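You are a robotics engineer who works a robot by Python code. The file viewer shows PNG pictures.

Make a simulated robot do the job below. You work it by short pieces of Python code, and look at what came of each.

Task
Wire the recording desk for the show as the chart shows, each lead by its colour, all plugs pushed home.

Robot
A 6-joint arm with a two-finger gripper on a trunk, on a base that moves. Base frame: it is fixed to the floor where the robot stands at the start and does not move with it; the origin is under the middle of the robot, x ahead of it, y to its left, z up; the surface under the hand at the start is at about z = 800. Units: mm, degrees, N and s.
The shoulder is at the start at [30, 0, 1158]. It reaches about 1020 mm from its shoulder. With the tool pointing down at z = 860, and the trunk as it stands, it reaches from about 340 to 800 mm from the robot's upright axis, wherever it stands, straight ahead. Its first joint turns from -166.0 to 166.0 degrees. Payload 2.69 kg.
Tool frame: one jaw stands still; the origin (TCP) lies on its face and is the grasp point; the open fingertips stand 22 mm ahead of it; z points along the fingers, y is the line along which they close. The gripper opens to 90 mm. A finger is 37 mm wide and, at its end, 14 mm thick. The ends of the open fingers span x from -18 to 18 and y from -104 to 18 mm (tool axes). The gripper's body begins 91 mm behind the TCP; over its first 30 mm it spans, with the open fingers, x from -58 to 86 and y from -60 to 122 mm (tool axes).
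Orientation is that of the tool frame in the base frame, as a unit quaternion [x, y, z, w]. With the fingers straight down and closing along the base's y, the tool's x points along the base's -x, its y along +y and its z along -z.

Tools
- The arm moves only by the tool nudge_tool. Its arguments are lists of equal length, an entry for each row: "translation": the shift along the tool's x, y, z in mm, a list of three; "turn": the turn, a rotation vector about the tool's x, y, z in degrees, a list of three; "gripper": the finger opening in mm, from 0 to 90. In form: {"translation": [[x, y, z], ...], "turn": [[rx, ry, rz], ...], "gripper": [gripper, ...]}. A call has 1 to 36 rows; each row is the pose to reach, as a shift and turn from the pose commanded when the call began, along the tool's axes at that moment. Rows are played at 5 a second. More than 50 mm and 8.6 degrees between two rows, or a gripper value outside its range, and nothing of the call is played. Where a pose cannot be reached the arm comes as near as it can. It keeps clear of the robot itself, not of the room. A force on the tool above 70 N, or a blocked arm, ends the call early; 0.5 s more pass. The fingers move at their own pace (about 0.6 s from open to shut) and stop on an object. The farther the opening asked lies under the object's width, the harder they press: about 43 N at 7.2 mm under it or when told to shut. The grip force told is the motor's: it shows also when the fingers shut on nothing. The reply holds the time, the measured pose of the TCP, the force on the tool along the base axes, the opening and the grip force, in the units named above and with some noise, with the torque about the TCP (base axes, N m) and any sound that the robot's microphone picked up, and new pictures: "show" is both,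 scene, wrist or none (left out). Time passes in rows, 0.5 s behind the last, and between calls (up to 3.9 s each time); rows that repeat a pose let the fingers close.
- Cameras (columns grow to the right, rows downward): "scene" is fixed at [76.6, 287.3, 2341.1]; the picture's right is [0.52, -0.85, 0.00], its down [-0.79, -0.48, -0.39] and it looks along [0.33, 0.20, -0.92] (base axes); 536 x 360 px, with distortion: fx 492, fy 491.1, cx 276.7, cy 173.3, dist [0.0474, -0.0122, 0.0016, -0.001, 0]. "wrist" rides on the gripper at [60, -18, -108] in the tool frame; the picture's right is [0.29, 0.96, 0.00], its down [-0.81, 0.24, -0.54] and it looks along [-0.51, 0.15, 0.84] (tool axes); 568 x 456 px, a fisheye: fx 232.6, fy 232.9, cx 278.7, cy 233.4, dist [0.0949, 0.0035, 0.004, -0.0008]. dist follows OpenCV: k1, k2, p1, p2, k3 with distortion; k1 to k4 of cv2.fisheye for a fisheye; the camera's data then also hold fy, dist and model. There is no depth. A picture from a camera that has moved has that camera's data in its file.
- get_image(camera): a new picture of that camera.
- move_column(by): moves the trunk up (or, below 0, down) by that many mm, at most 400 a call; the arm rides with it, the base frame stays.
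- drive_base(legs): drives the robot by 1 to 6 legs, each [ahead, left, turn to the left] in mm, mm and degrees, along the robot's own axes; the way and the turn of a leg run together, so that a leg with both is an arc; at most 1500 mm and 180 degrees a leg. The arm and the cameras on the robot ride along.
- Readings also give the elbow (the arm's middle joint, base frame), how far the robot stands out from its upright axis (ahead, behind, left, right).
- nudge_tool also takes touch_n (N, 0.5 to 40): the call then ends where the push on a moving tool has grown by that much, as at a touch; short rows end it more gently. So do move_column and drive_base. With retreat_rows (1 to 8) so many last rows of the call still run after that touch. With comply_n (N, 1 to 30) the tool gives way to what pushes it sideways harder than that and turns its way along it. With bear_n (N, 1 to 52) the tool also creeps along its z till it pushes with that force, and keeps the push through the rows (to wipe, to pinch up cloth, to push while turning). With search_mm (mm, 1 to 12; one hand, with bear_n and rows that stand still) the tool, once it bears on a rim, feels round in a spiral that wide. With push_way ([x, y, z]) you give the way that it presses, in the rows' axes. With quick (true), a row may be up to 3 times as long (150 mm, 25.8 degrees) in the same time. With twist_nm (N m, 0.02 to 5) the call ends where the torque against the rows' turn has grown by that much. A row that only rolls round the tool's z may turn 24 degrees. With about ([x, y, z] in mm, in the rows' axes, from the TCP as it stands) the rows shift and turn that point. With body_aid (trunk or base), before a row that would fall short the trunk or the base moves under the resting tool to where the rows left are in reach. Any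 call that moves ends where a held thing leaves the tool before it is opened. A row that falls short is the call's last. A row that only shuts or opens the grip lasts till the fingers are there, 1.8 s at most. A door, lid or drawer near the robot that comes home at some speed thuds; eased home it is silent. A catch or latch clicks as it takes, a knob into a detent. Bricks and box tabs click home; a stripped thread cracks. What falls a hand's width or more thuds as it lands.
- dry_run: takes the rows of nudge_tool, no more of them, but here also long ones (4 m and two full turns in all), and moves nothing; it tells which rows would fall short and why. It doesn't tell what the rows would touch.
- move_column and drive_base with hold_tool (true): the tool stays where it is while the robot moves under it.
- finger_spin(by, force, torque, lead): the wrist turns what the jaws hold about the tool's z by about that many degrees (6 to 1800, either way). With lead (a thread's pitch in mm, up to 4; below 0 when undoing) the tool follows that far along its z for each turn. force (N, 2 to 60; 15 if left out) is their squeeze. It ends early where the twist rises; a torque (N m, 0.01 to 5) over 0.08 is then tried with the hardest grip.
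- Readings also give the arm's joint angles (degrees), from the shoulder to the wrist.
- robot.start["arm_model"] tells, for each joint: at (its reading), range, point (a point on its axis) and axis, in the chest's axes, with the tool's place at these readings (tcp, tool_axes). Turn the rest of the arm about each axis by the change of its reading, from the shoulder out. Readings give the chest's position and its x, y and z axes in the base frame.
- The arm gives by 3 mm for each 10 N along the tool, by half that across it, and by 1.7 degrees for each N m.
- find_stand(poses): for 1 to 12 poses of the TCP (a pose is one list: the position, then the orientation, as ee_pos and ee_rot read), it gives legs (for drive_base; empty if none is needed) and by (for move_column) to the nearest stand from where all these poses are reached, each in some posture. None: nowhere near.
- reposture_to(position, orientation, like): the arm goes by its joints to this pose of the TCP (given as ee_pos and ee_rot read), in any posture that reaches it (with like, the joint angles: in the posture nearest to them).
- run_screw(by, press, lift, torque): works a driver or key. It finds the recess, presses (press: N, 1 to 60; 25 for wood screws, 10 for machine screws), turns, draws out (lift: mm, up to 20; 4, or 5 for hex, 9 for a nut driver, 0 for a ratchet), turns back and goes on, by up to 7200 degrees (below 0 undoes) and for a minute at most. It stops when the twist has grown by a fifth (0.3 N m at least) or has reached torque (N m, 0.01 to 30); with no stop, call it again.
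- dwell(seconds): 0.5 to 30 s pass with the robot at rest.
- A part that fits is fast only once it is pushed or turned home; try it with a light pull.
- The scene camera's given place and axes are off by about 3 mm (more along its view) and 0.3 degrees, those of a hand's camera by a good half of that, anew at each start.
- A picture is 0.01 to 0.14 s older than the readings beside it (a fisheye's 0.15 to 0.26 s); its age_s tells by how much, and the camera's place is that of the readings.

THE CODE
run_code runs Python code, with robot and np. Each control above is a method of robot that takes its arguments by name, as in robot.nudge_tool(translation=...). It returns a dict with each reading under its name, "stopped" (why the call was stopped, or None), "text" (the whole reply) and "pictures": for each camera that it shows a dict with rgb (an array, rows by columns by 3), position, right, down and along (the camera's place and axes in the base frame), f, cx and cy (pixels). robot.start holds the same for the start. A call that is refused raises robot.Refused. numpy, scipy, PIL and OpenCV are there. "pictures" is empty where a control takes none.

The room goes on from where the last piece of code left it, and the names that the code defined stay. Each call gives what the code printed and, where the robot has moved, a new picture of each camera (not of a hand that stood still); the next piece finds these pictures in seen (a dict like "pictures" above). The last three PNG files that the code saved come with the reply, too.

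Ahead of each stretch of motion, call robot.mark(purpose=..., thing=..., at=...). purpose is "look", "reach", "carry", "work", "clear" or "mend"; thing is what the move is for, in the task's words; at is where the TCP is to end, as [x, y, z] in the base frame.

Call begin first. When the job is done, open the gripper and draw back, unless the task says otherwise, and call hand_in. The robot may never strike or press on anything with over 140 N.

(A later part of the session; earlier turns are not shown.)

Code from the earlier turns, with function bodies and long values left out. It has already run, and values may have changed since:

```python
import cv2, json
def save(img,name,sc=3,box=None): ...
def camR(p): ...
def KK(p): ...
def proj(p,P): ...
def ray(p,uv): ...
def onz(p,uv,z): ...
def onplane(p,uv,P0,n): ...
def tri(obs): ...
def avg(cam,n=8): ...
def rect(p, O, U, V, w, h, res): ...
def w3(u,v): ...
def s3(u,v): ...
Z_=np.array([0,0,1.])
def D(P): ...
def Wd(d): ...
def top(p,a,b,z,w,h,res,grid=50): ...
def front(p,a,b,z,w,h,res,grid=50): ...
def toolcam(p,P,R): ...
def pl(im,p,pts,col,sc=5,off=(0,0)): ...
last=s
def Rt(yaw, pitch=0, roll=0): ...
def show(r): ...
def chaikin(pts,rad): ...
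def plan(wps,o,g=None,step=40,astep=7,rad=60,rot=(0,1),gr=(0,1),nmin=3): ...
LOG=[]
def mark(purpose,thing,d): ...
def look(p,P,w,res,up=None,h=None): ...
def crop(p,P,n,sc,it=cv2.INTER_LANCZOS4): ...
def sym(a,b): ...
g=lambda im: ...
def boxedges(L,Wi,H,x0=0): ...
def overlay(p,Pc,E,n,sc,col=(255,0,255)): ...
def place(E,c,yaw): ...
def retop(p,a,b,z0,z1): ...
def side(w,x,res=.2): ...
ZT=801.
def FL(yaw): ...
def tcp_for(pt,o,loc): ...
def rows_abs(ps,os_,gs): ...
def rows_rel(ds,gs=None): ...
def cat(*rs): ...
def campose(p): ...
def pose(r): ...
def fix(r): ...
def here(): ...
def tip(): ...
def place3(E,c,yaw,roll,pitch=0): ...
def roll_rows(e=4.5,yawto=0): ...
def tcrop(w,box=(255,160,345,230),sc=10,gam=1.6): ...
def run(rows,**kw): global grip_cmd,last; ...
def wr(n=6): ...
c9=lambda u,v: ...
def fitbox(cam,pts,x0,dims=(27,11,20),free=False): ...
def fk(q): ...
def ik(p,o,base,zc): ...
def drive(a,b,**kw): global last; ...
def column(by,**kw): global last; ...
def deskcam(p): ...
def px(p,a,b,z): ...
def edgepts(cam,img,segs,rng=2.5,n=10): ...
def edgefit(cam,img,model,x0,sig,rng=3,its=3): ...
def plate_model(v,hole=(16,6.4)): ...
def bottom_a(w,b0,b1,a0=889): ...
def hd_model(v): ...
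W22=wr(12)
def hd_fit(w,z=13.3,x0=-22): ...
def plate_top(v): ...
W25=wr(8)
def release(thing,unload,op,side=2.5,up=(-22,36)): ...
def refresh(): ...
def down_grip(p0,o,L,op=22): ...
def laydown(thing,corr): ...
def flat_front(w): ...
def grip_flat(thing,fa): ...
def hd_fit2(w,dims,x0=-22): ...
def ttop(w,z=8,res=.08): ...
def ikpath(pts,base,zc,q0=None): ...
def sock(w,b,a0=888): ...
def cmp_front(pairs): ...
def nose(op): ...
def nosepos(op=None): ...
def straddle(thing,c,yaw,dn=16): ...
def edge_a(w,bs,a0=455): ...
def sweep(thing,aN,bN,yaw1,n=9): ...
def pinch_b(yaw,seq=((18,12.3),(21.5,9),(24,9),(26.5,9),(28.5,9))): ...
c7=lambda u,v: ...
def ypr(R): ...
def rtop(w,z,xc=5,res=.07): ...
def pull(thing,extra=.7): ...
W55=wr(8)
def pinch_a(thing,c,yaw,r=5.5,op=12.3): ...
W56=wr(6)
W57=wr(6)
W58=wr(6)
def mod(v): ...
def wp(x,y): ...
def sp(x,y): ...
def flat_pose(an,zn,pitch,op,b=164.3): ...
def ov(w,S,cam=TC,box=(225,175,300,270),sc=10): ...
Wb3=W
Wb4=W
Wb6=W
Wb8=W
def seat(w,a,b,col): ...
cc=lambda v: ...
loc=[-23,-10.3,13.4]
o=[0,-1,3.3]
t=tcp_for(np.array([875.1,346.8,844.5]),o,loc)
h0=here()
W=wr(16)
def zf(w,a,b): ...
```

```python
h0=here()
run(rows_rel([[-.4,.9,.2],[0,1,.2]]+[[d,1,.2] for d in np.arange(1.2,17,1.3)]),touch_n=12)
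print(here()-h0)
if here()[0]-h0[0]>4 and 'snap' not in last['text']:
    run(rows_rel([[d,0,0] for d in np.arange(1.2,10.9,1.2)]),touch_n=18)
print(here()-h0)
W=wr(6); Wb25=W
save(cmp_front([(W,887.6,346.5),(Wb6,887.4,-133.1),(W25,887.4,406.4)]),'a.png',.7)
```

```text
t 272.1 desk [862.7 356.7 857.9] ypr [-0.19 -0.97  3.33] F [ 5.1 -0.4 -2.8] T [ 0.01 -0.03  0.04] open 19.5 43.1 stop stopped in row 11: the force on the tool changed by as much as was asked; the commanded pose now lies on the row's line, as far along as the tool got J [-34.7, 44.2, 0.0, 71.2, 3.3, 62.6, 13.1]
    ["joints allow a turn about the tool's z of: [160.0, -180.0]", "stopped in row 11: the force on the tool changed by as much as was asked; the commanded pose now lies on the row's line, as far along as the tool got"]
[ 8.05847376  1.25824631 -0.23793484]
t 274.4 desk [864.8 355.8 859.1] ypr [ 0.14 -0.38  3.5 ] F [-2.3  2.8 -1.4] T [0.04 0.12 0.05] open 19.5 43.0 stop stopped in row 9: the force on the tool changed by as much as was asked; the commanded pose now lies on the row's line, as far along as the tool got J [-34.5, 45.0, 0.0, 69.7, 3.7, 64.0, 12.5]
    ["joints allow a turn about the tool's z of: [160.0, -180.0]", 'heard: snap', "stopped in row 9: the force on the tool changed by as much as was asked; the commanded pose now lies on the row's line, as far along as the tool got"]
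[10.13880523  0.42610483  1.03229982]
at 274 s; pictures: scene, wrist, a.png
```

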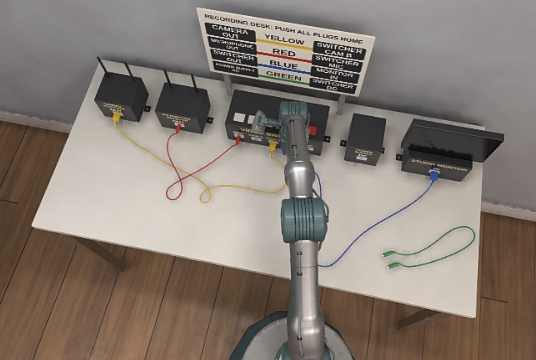

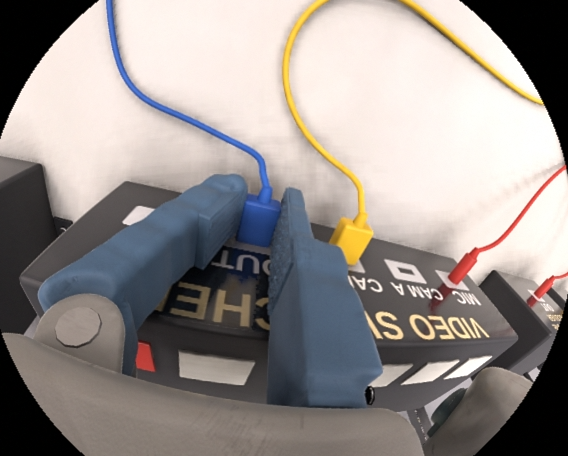

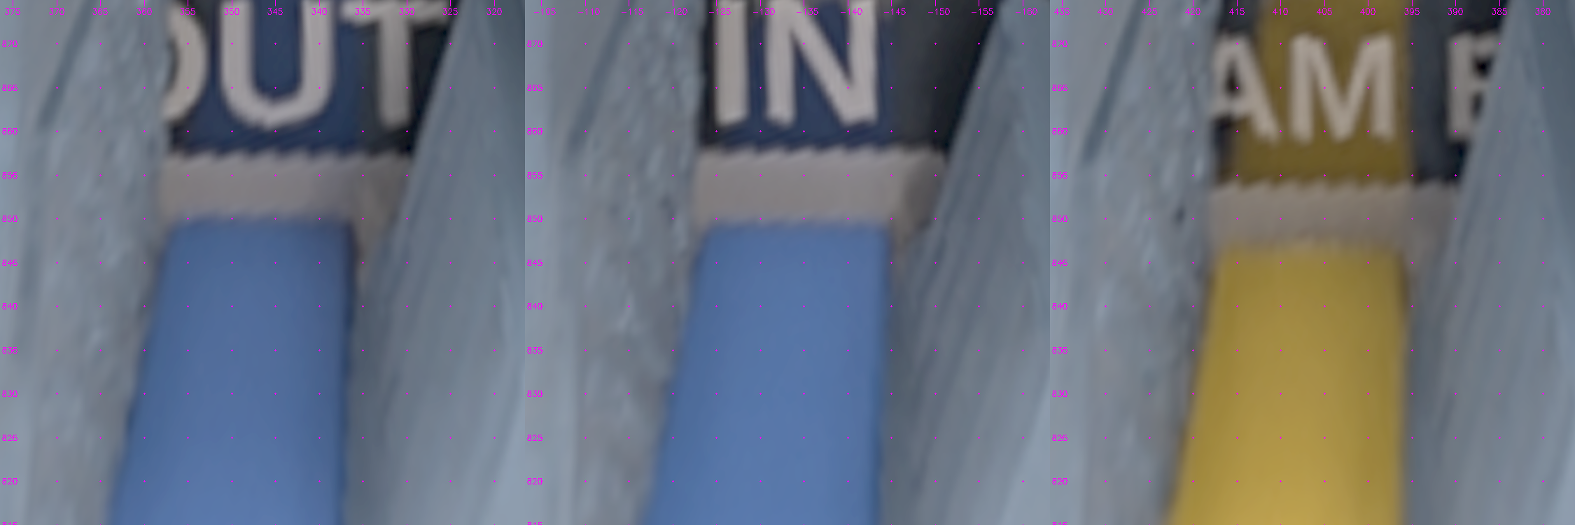

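```python
pull('blue plug',1.0)
W=wr(6); Wb26=W; S=avg('scene',12)
save(cmp_front([(W,887.6,346.5),(Wb25,887.6,346.5)]),'a.png',.7)
save(top(S,590,-50,807,200,160,.25,20),'b.png',1)
save(top(S,680,50,805,800,500,1,100),'c.png',1)
```

```text
resid [ 2.5 -0.  -1.6] [ 0.6 -0.1 -0.5]
t 275.3 desk [863.5 355.8 858.8] ypr [ 0.13 -0.42  3.52] F [ 1.1  3.3 -1.5] T [0.06 0.1  0.07] open 19.5 43.6 stop None J [-34.5, 44.8, 0.0, 70.1, 3.7, 63.6, 12.4]
    ["joints allow a turn about the tool's z of: [160.0, -180.0]"]
at 275 s; pictures: scene, wrist, a.png, b.png, c.png
```

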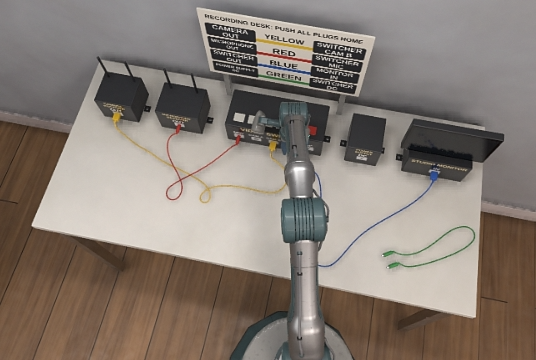

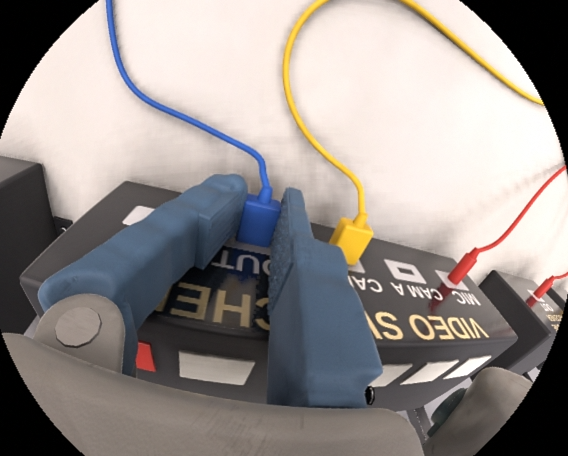

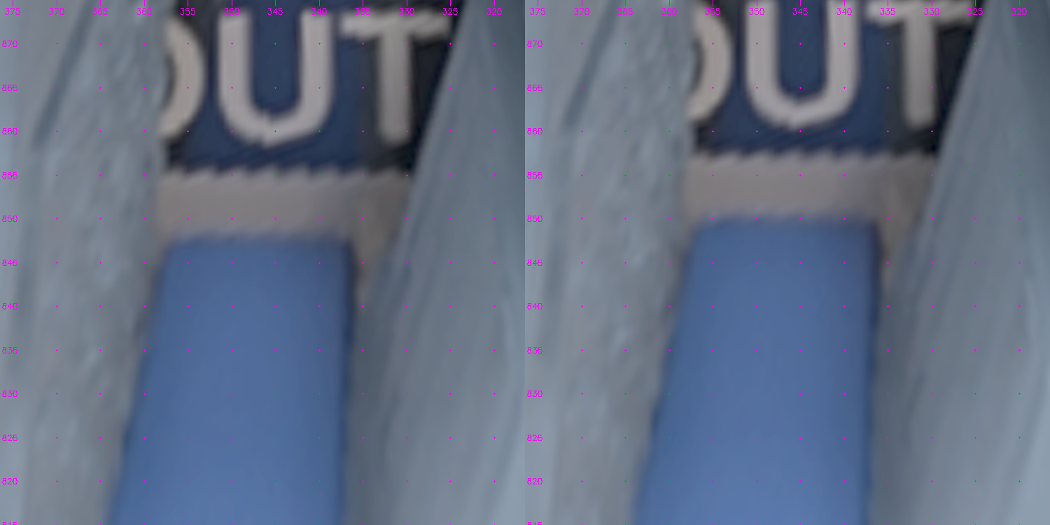

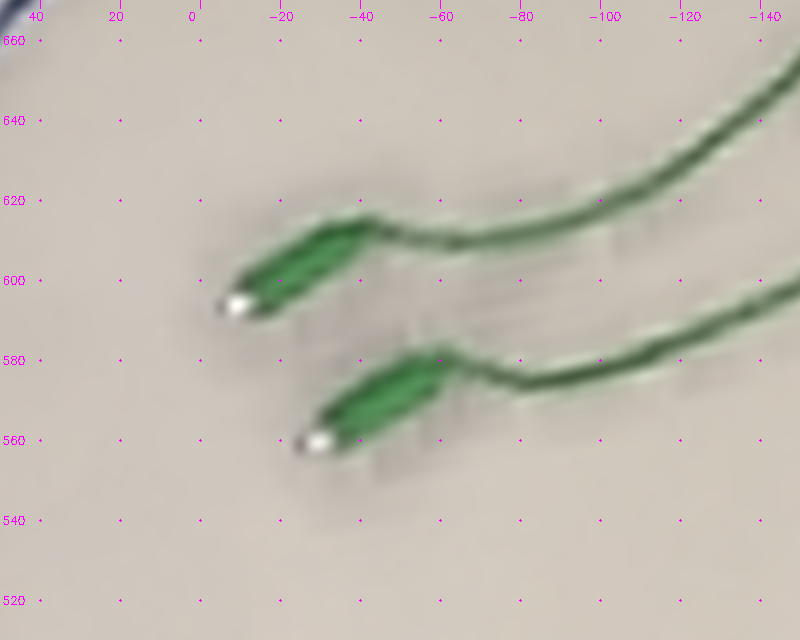

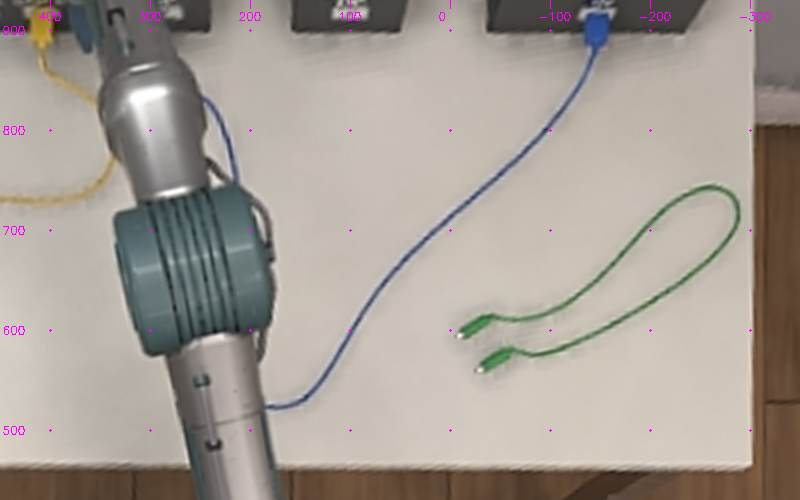

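```python
run(rows_rel([[-.7,0,0],[-1.2,0,0],[-1.2,0,0]]))
Fd=D(last['wrist_force']); assert Fd[0]>2
release('blue plug',[Fd[0]/5,.6,0],30)
W=wr(6); Wb27=W
save(cmp_front([(W,887.6,346.5),(Wb8,887.4,-133.1)]),'a.png',.7); print(seat(W,887.6,346.5,[-1,0,1]))
yaw=122; F,L=FL(yaw); c=np.array([584.5,-10,ZT])-F*22; o=[yaw,0,15]
t=tcp_for(c+L*13+Z_*22,o,[0,0,22]); print(t,ik(t,o,(177,188),960),ik(t-[0,0,22],[yaw,0,28.5],(177,188),960))
```

```text
resid [ 3.1  0.  -1.2] [ 1.1 -0.2 -0.2]
t 276.0 desk [863.  355.8 858.5] ypr [ 0.15 -0.46  3.55] F [ 4.7  4.5 -5.1] T [0.08 0.05 0.09] open 19.5 43.3 stop None J [-34.5, 44.6, 0.0, 70.4, 3.8, 63.4, 12.2]
    ["joints allow a turn about the tool's z of: [160.0, -180.0]"]
  resid [ 1.  -0.1 -1. ] [-0.   0.9 -1.1]
t 278.1 desk [842.1 359.  894.2] ypr [ 0.15 -0.82  3.37] F [0.2 0.7 0.2] T [-0.03  0.03  0.03] open 29.5 0.0 stop None J [-35.4, 39.5, 0.0, 74.3, 3.0, 64.1, 13.6]
    ["joints allow a turn about the tool's z of: [160.0, -180.0]"]
(np.float64(855.4), np.float64(859.6), np.float64(849.4), 'rel', np.float64(-31.01), 'slope', np.float64(1.4))
[589.96240053 -32.5286382  844.25036818] (array([   2.,   22.,  115.,  -15.,   53., -133.]), np.float64(0.0)) (array([  -3.,   30.,  110.,  -24.,   62., -123.]), np.float64(0.0))
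at 278 s; pictures: scene, wrist, a.png
```

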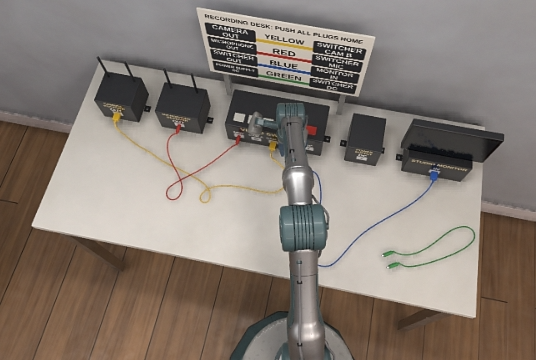

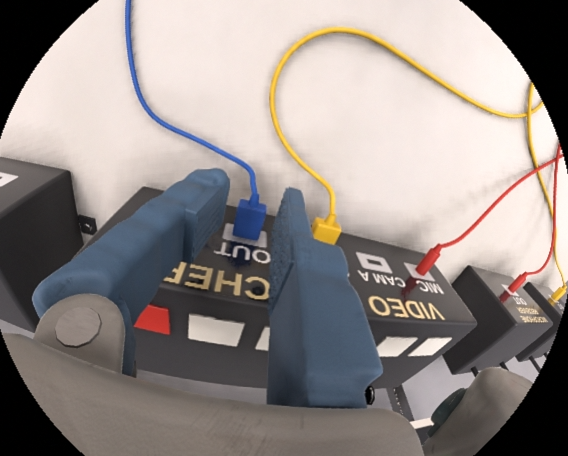

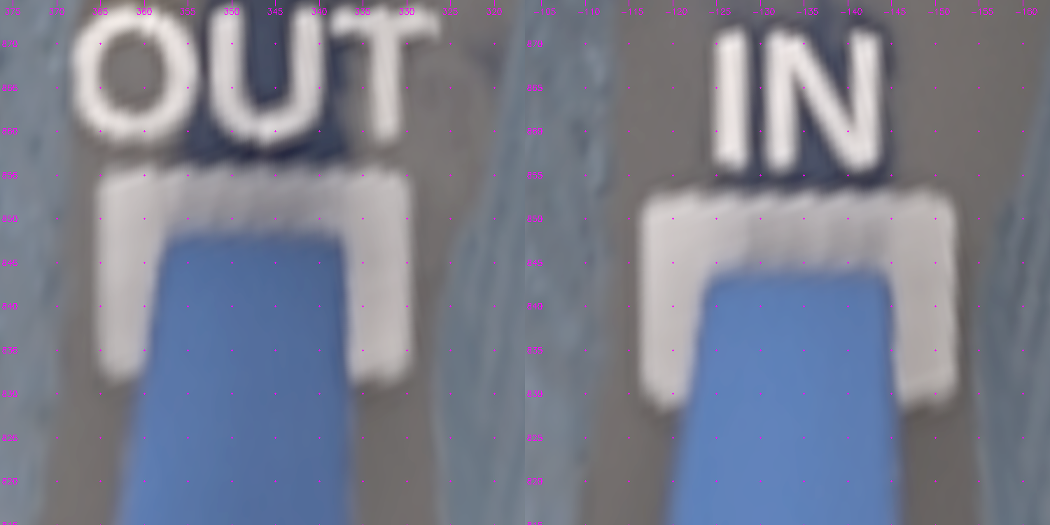

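```python
mark('reach','green plug',t-[0,0,22])
run(plan([[795,335,925],[600,-15,900],t+[0,0,20],t],o,19,step=45,rad=60,rot=(.12,.93)))
W=wr(8); Wg1=W
save(g(top(W,590,-25,806.5,90,90,.1,5)),'a.png',1); print(tip())
```

```text
t 283.7 desk [587.3 -30.1 843.1] ypr [122.08  -0.19  14.84] F [-0.5  0.2  0.1] T [ 0.    0.03 -0.04] open 20.7 0.1 stop None J [1.7, 20.8, 0.0, 116.9, -15.2, 52.1, -133.8]
    ["joints allow a turn about the tool's z of: [300.0, -40.0]"]
[582.44094766 -32.99613178 821.80927911]
at 284 s; pictures: scene, wrist, a.png
```

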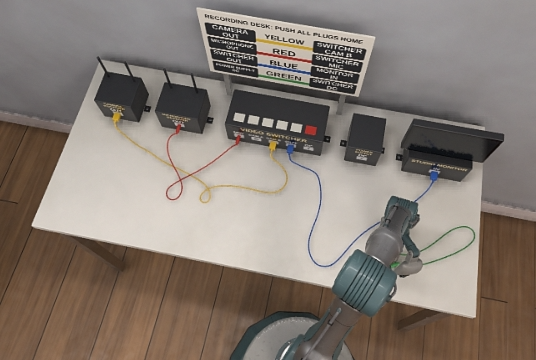

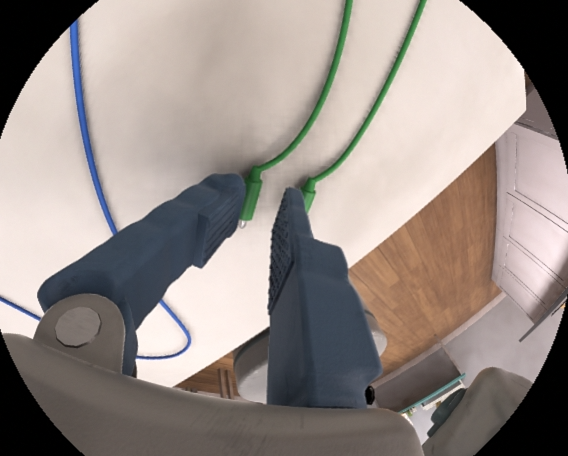

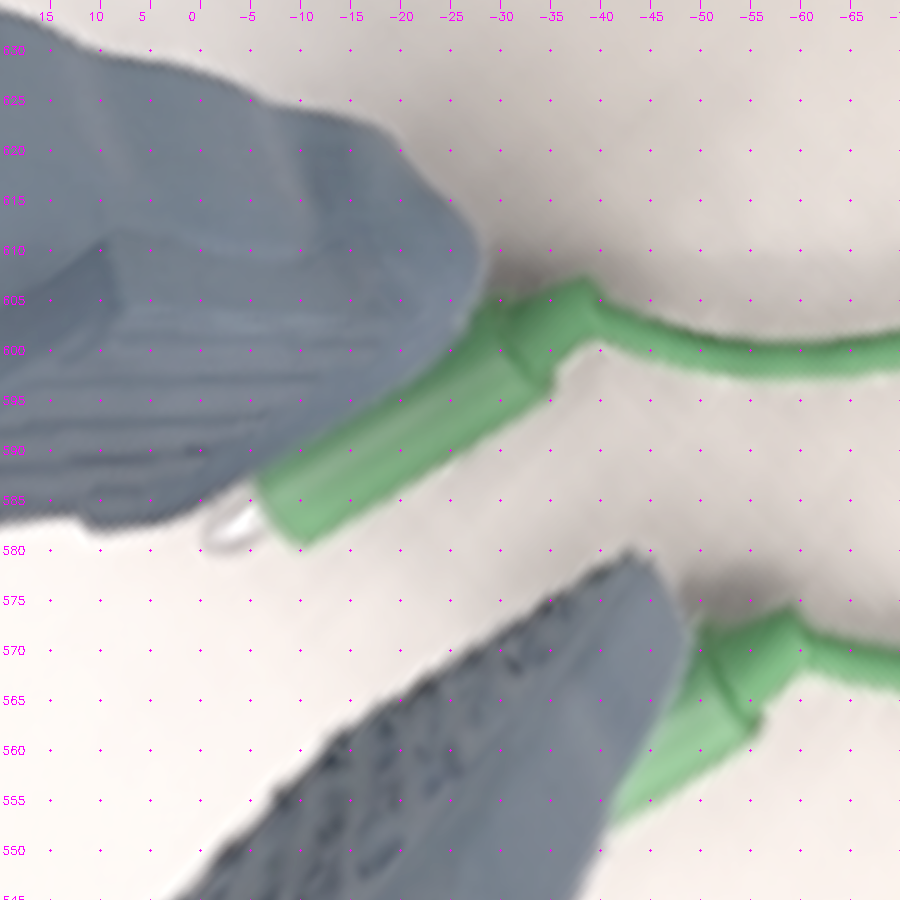

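```python
def along(w,c,yaw,z=806.5,W_=40,H=80):
    F,L=FL(yaw); im=g(rect(w,Wd([c[0],c[1],z]),-Wd(L),-Wd(F),W_,H,.1)).copy()
    for x in range(-15,16,5):
        for y in range(-35,36,5): cv2.circle(im,(int((x+W_/2)*10),int((y+H/2)*10)),2 if x==0 or y==0 else 1,(255,0,255),-1)
    return im
save(np.hstack([along(W,[596.4,-26.2],122.1),along(W,[562,-46],122.1),along(W55,[546,708],58)]),'a.png',1)
for l in LOG[-200:]:
    if 5<l['opening']<10: print(round(l['time'],1),l['opening'],l['grip_force'],end=' | ')
```

```text
131.9 8.2 0.1 | 132.9 6.7 25.7 | 134.8 6.7 26.0 | 139.5 6.7 25.6 | 141.4 6.7 25.7 | 143.0 6.7 25.4 | 144.8 6.7 25.5 | 147.6 6.7 25.2 | 150.3 9.9 42.9 | 153.3 9.9 43.3 | 154.2 9.9 43.0 | 167.5 8.2 0.6 | 168.2 6.8 42.6 | 170.3 6.8 43.2 | 174.5 6.8 42.9 | 176.3 6.8 42.8 | 179.2 6.8 43.3 | 182.3 6.8 43.3 | 183.2 6.8 42.9 |
at 284 s; pictures: a.png
```

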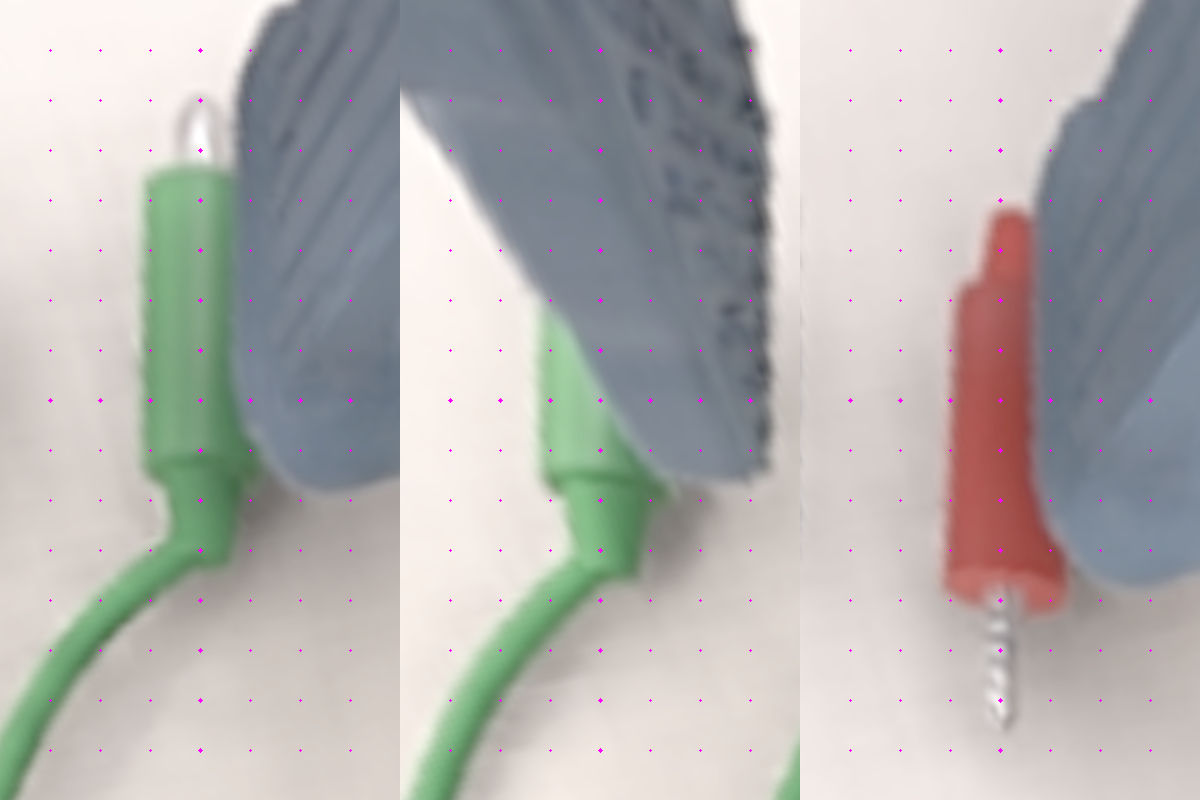

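```python
yaw=122.1; c=np.array([596.65,-26.0])
pinch_a('green plug',c,yaw)
W=wr(6); Wg2=W
if tip()[2]<ZT+1.5:
    pinch_b(yaw)
    W=wr(6); Wg3=W
save(np.hstack([rtop(x,13.1,xc) for x,xc in((Wg2,-5),(W56,5),(W,-5),(W57,5))]),'a.png',1)
```

```text
t 287.3 desk [593.1 -29.4 821.6] ypr [122.1    0.1   15.21] F [-0.5 -0.1  0. ] T [ 0.01 -0.    0.02] open 12.1 0.1 stop stopped in row 15: the force on the tool changed by as much as was asked; the commanded pose now lies on the row's line, as far along as the tool got J [1.3, 23.6, 0.0, 116.9, -16.2, 49.5, -132.0]
    ["joints allow a turn about the tool's z of: [300.0, -40.0]", "stopped in row 15: the force on the tool changed by as much as was asked; the commanded pose now lies on the row's line, as far along as the tool got"]
nose [607.93786602 -20.12714636 809.54918038] tip [588.19154676 -32.54540511 800.39351881]
  resid [1.2 0.7 1.4] [ 0.1 -0.6  1.9]
t 288.6 desk [597.3 -27.  821. ] ypr [122.     0.05  28.52] F [ 0.  -2.2  2.5] T [ 0.05 -0.02  0.01] open 8.7 0.1 stop None J [-3.9, 29.5, 0.0, 110.7, -24.0, 61.7, -122.8]
    ["joints allow a turn about the tool's z of: [290.0, -50.0]"]
nose [607.21491735 -20.77574571 807.76774868] tip [588.40828961 -32.54454121 801.66951701]
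at 289 s; pictures: scene, wrist, a.png
```

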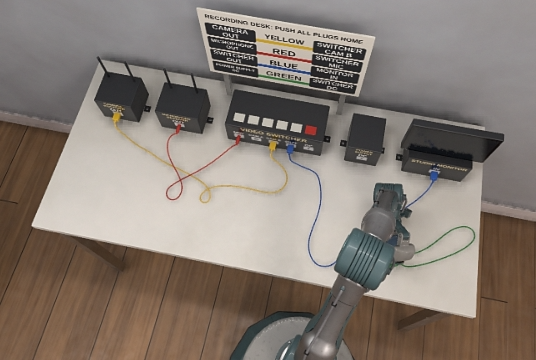

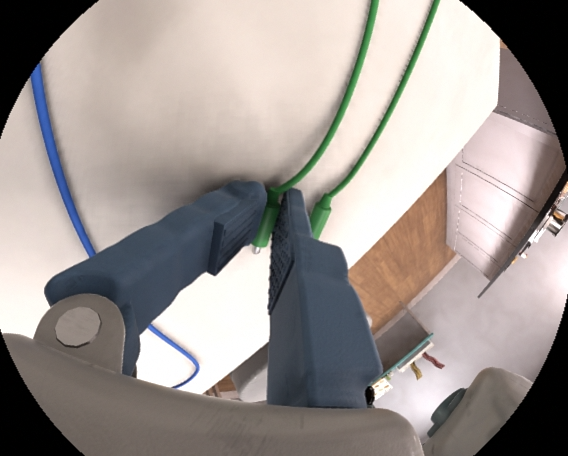

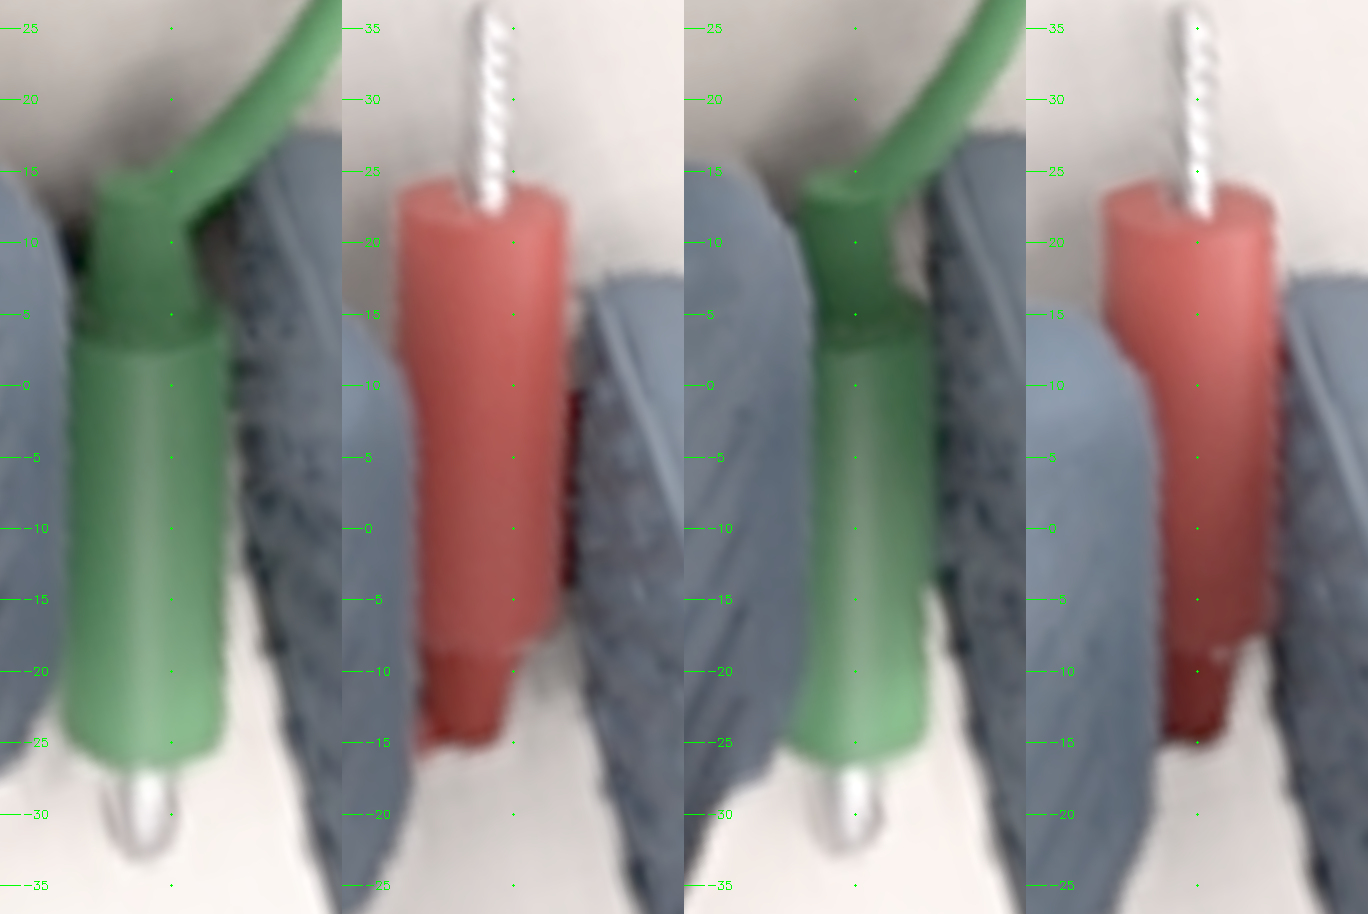

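```python
run(rows_rel([[0,0,0]]*2,1.5))
W=wr(6); Wg4=W
save(np.hstack([rtop(x,13.1,xc) for x,xc in((Wg3,-5),(W,-5),(W58,5))]),'a.png',1)
```

```text
resid [-0.3 -0.5 -0.2] [0.3 0.2 0.6]
t 289.6 desk [597.3 -27.  821.1] ypr [121.99  -0.    28.5 ] F [ 0.1 -0.   1.5] T [0.07 0.05 0.01] open 6.7 40.4 stop None J [-3.9, 29.5, 0.0, 110.7, -23.9, 61.6, -122.9]
    ['mean force: [0.28, -0.17, 2.12]', "joints allow a turn about the tool's z of: [290.0, -50.0]"]
at 290 s; pictures: scene, wrist, a.png
```

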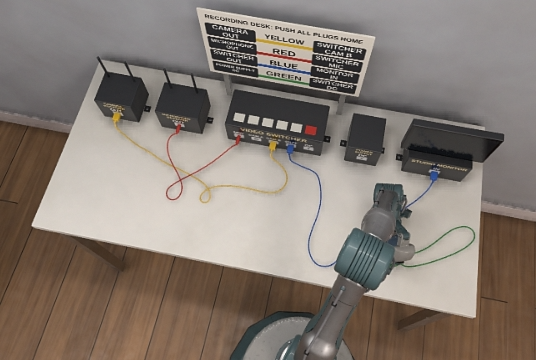

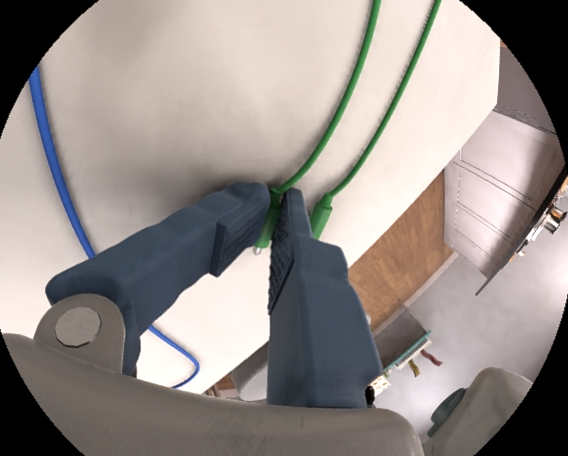

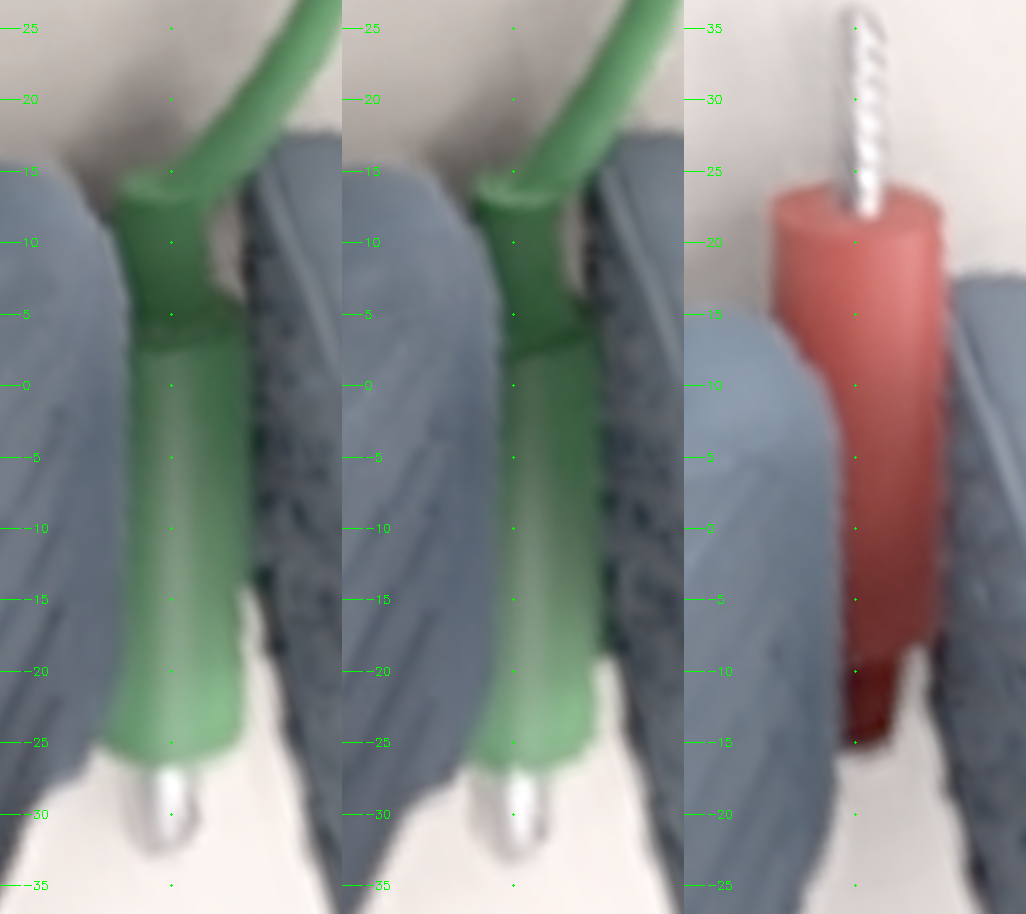

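```python
mark('carry','green plug',[863,111,859])
h=here()
run(plan([h+[0,3,50],[700,70,880],[785,111,862],[813,111,859]],[0,-.5,0],1.5,step=30,rad=45,rot=(.08,.92)))
W=wr(8); Wg5=W
v=sock(W,106); v=sock(W,v[1])
save(np.hstack([g(front(W,v[0],106,850,80,64,.07,5)),rtop(W,13.1,-5)]),'a.png',1)
```

```text
resid [ 0.2  0.2 -0.3] [-1.3 -0.4 -0.9]
t 294.8 desk [812.8 111.  858.8] ypr [ 0.17 -0.55  0.01] F [ 0.3 -0.2 -0.5] T [-0.01 -0.06 -0.01] open 6.7 40.2 stop None J [-14.2, 35.3, 0.0, 87.7, 0.0, 56.2, -6.5]
    ["joints allow a turn about the tool's z of: [170.0, -160.0]"]
bottom (array([889.66048525, 889.3397096 ]), np.float64(0.43659137099798817))
plate [887.5  105.83 846.2   35.03  22.84] 0.1
bottom (array([889.68016385, 889.24840544]), np.float64(0.43686548858831936))
plate [887.46 105.82 846.23  35.03  22.82] 0.1
at 295 s; pictures: scene, wrist, a.png
```

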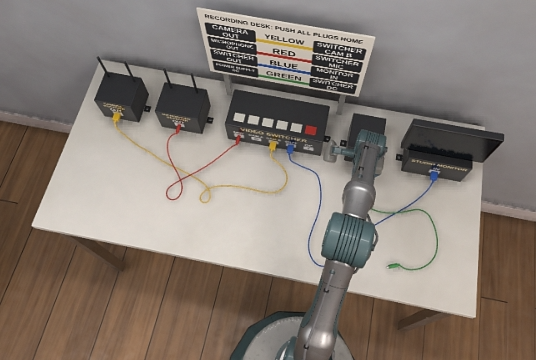

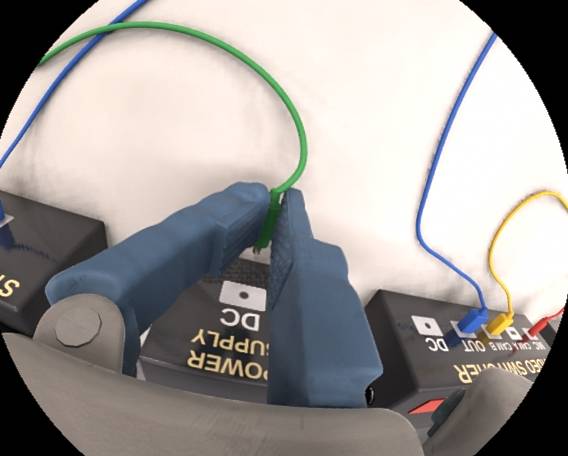

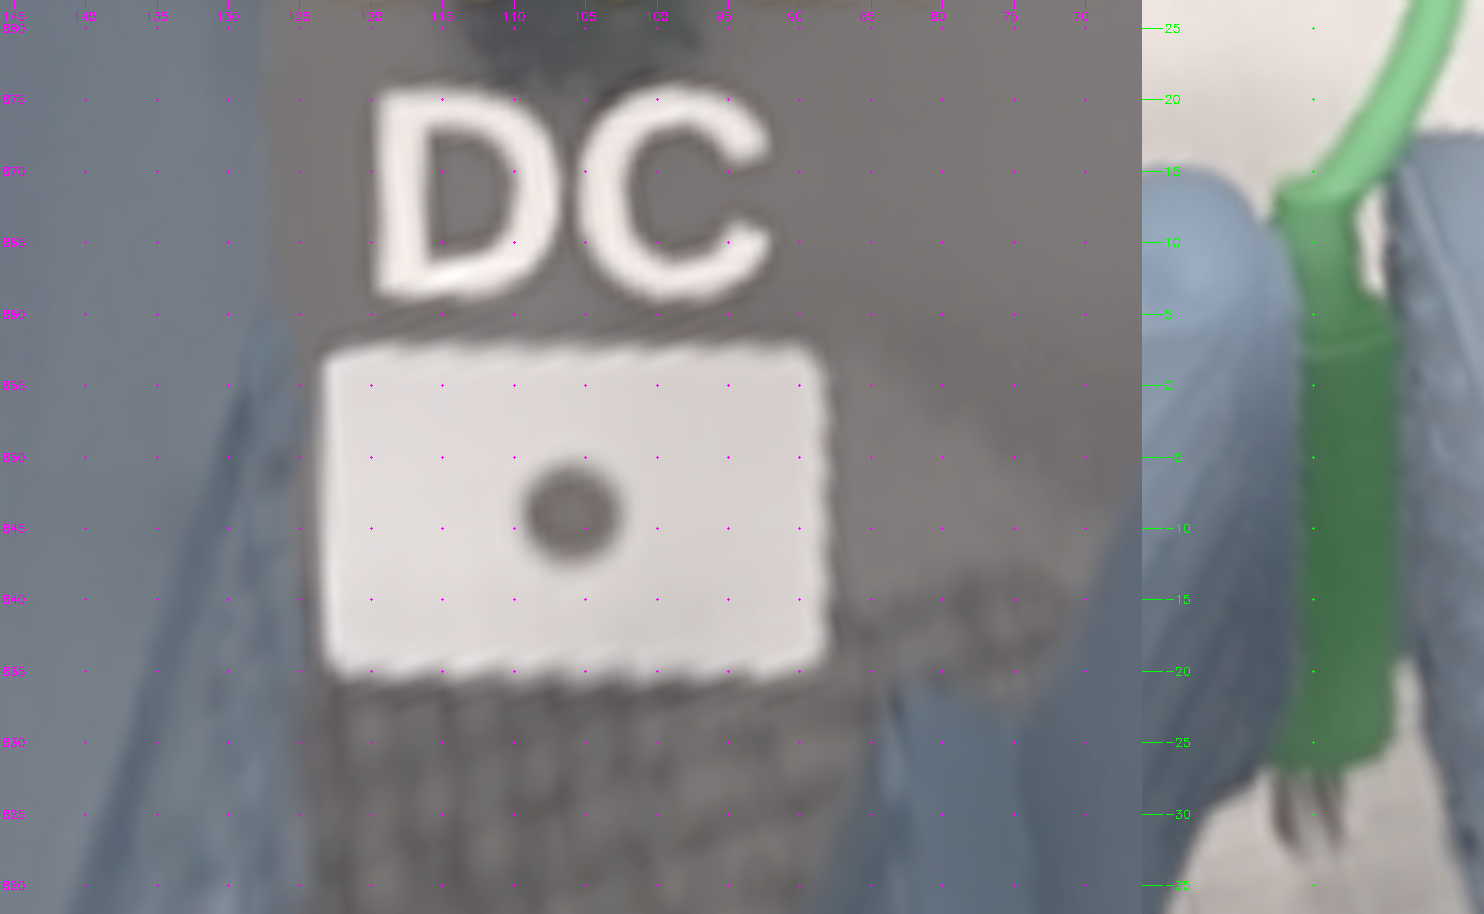

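```python
for l in LOG:
    if 141<l['time']<148 or 176<l['time']<184: print(round(l['time'],1),D(l['_P']).round(1),np.round(ypr(l['_R']),1),D(l['wrist_force']).round(1))
o=[0,-.3,0]; t=tcp_for(np.array([883.2,106.0,845.5]),o,[-32.3,-5.6,13.1]); print(t)
run(plan([t],o,1.5,step=12))
W=wr(10); Wg6=W
save(np.hstack([g(front(W,887.2,106,845,50,50,.06,2))]),'a.png',1)
```

```text
141.4 [787.7 731.5 857.8] [180.    0.   -0.1] [0.6 0.2 0.6]
143.0 [852.5 732.2 857.3] [179.4  -0.   -0. ] [-0.3 -0.8  0.1]
144.8 [854.9 731.7 857.1] [179.1  -0.1   0. ] [-0.5 -0.5  1.3]
147.6 [862.7 732.5 859.1] [179.5  -1.    0.2] [-3.1 -1.3  1.2]
176.3 [845.  521.4 858.2] [180.2  -0.1   0. ] [-0.6 -0.6 -0.1]
179.2 [855.1 521.9 858.7] [180.3  -0.1  -0. ] [-0.5 -0.5  2.4]
182.3 [860.5 521.9 858. ] [180.3  -0.6   0. ] [-3.6 -0.2  2.5]
183.2 [859.2 522.1 858. ] [180.2  -0.5  -0. ] [ 2.8  1.4 -0.5]
[850.83185163 111.6        858.4306988 ]
  resid [-0.  -0.1 -0.7] [ 0.3 -0.9  0.4]
t 296.7 desk [850.9 111.4 858.4] ypr [-0.09 -0.43 -0.04] F [-0.4 -0.3  0.3] T [-0.03  0.01  0.02] open 6.7 39.9 stop None J [-14.5, 40.3, 0.0, 78.5, 0.0, 60.5, -5.6]
    ["joints allow a turn about the tool's z of: [170.0, -160.0]"]
at 297 s; pictures: scene, wrist, a.png
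```

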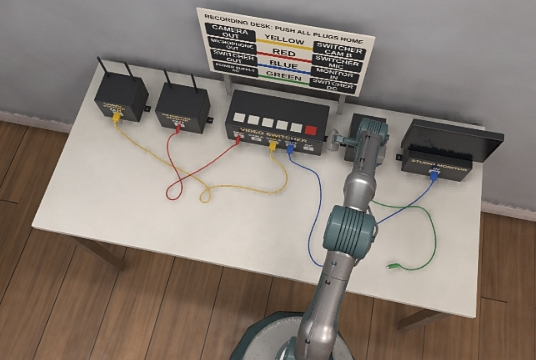

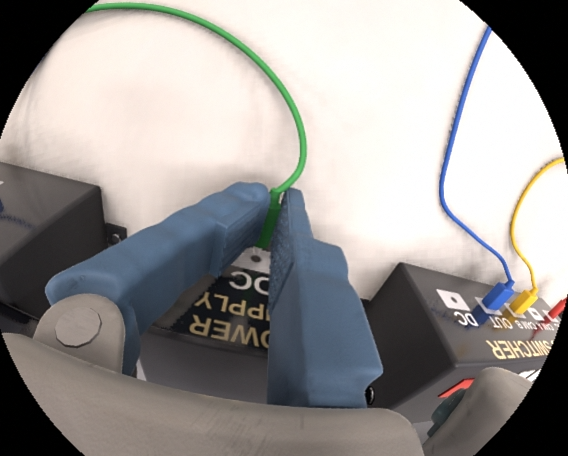

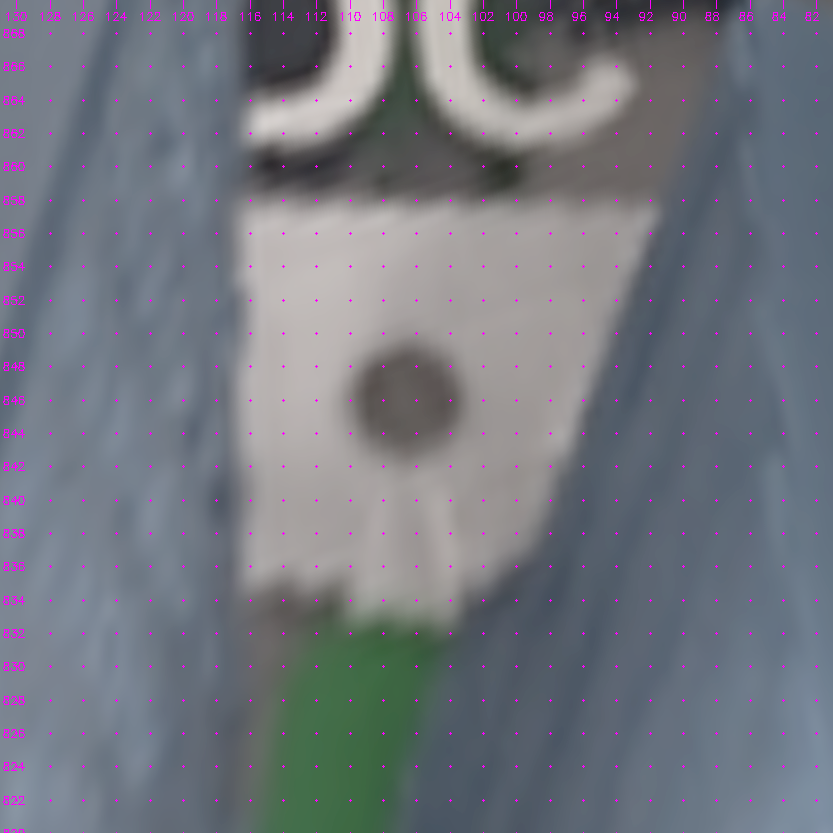

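```python
mark('work','green plug',here()+[12.6,.8,0])
h0=here()
run(rows_rel([[1,.6,0]]+[[d,.8,0] for d in np.arange(2.3,18,1.3)]),touch_n=8)
print(here()-h0)
if here()[0]-h0[0]>6.5 and 'snap' not in last['text']:
    run(rows_rel([[d,0,0] for d in np.arange(1.2,12.1,1.2)]),touch_n=19)
print(here()-h0)
W=wr(10); Wg7=W
save(np.hstack([g(front(W,887.2,106,845,50,64,.07,2)),rtop(W,13.1,-5)]),'a.png',1)
```

```text
t 299.1 desk [858.2 112.7 859. ] ypr [-0.1  -0.29 -0.05] F [-0.7 -0.2  1.4] T [-0.01 -0.05  0.  ] open 6.7 39.3 stop stopped in row 9: the force on the tool changed by as much as was asked; the commanded pose now lies on the row's line, as far along as the tool got J [-14.8, 41.6, 0.0, 76.0, -0.1, 61.9, -5.4]
    ["joints allow a turn about the tool's z of: [170.0, -160.0]", "stopped in row 9: the force on the tool changed by as much as was asked; the commanded pose now lies on the row's line, as far along as the tool got"]
[7.31849848 1.23950309 0.66296273]
t 301.8 desk [864.2 112.  858.1] ypr [-0.29  0.25  0.04] F [-5.5 -0.   1.1] T [0.02 0.06 0.  ] open 6.6 38.6 stop stopped in row 10: the force on the tool changed by as much as was asked; the commanded pose now lies on the row's line, as far along as the tool got J [-14.7, 42.8, 0.0, 73.9, 0.1, 63.4, -5.4]
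    ["joints allow a turn about the tool's z of: [170.0, -160.0]", 'heard: snap', "stopped in row 10: the force on the tool changed by as much as was asked; the commanded pose now lies on the row's line, as far along as the tool got"]
[13.35665673  0.56089919 -0.30509557]
at 302 s; pictures: scene, wrist, a.png
```

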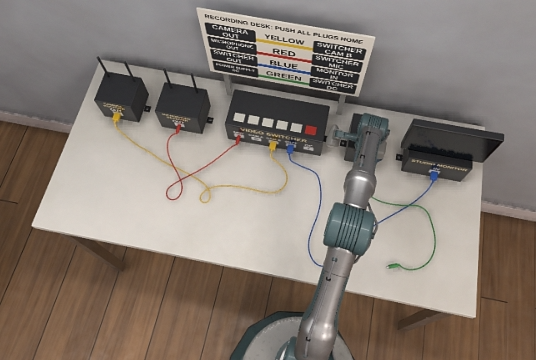

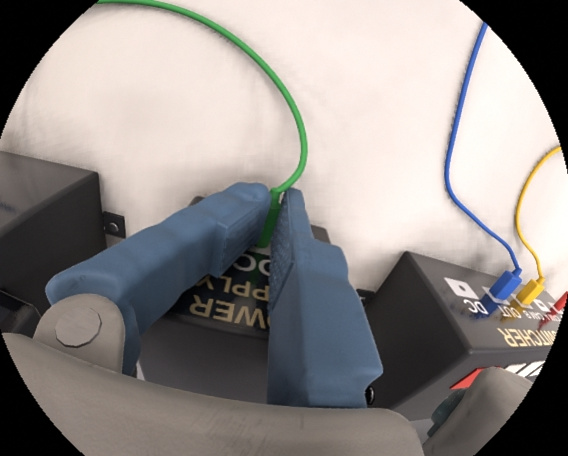

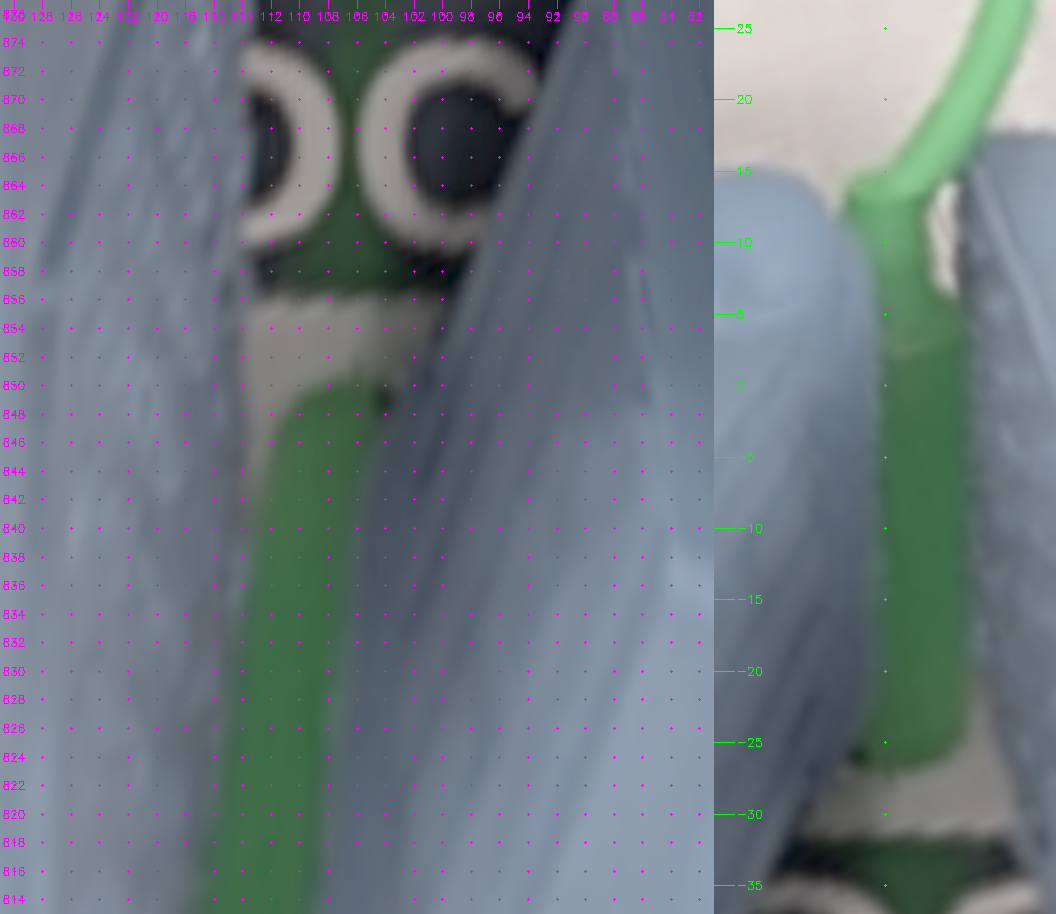

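```python
pull('green plug',1.3)
W=wr(6); Wg8=W
Fd=D(last['wrist_force']); Fm=D(last['mean force']) if 'mean force' in last else Fd; print(Fd,Fm); assert max(Fd[0],Fm[0])>1.8
release('green plug',[Fd[0]/5,0,0],19)
W=wr(10); Wg9=W; S=avg('scene',12)
save(np.hstack([g(front(x,887.2,106,845,50,64,.08,5)) for x in(Wg8,W)]),'a.png',1)
save(top(S,590,-50,807,200,160,.25,20),'b.png',1)
save(g(W['rgb']),'c.png',8,(0,150,90,250))
```

```text
resid [ 2.1 -0.3  0.2] [ 2.6  0.2 -0.5]
t 302.7 desk [861.7 112.  858. ] ypr [-0.23 -0.22 -0.03] F [ 4.9 -0.4 -0.2] T [ 0.01 -0.07  0.03] open 6.6 38.4 stop None J [-14.7, 41.9, 0.0, 75.4, 0.0, 61.8, -5.5]
    ["joints allow a turn about the tool's z of: [170.0, -160.0]"]
[ 4.8611815  -0.38589427 -0.2       ] [ 4.8611815  -0.38589427 -0.2       ]
  resid [-1.5 -0.8 -1.3] [-1.3 -1.7 -1.4]
t 305.2 desk [840.2 114.  893.6] ypr [-0.2  -0.42 -0.09] F [-0.3  1.2  1.2] T [0.04 0.01 0.02] open 18.6 0.1 stop None J [-14.7, 36.8, 0.0, 79.3, -0.1, 63.1, -5.5]
    ["joints allow a turn about the tool's z of: [170.0, -160.0]"]
at 305 s; pictures: scene, wrist, a.png, b.png, c.png
```

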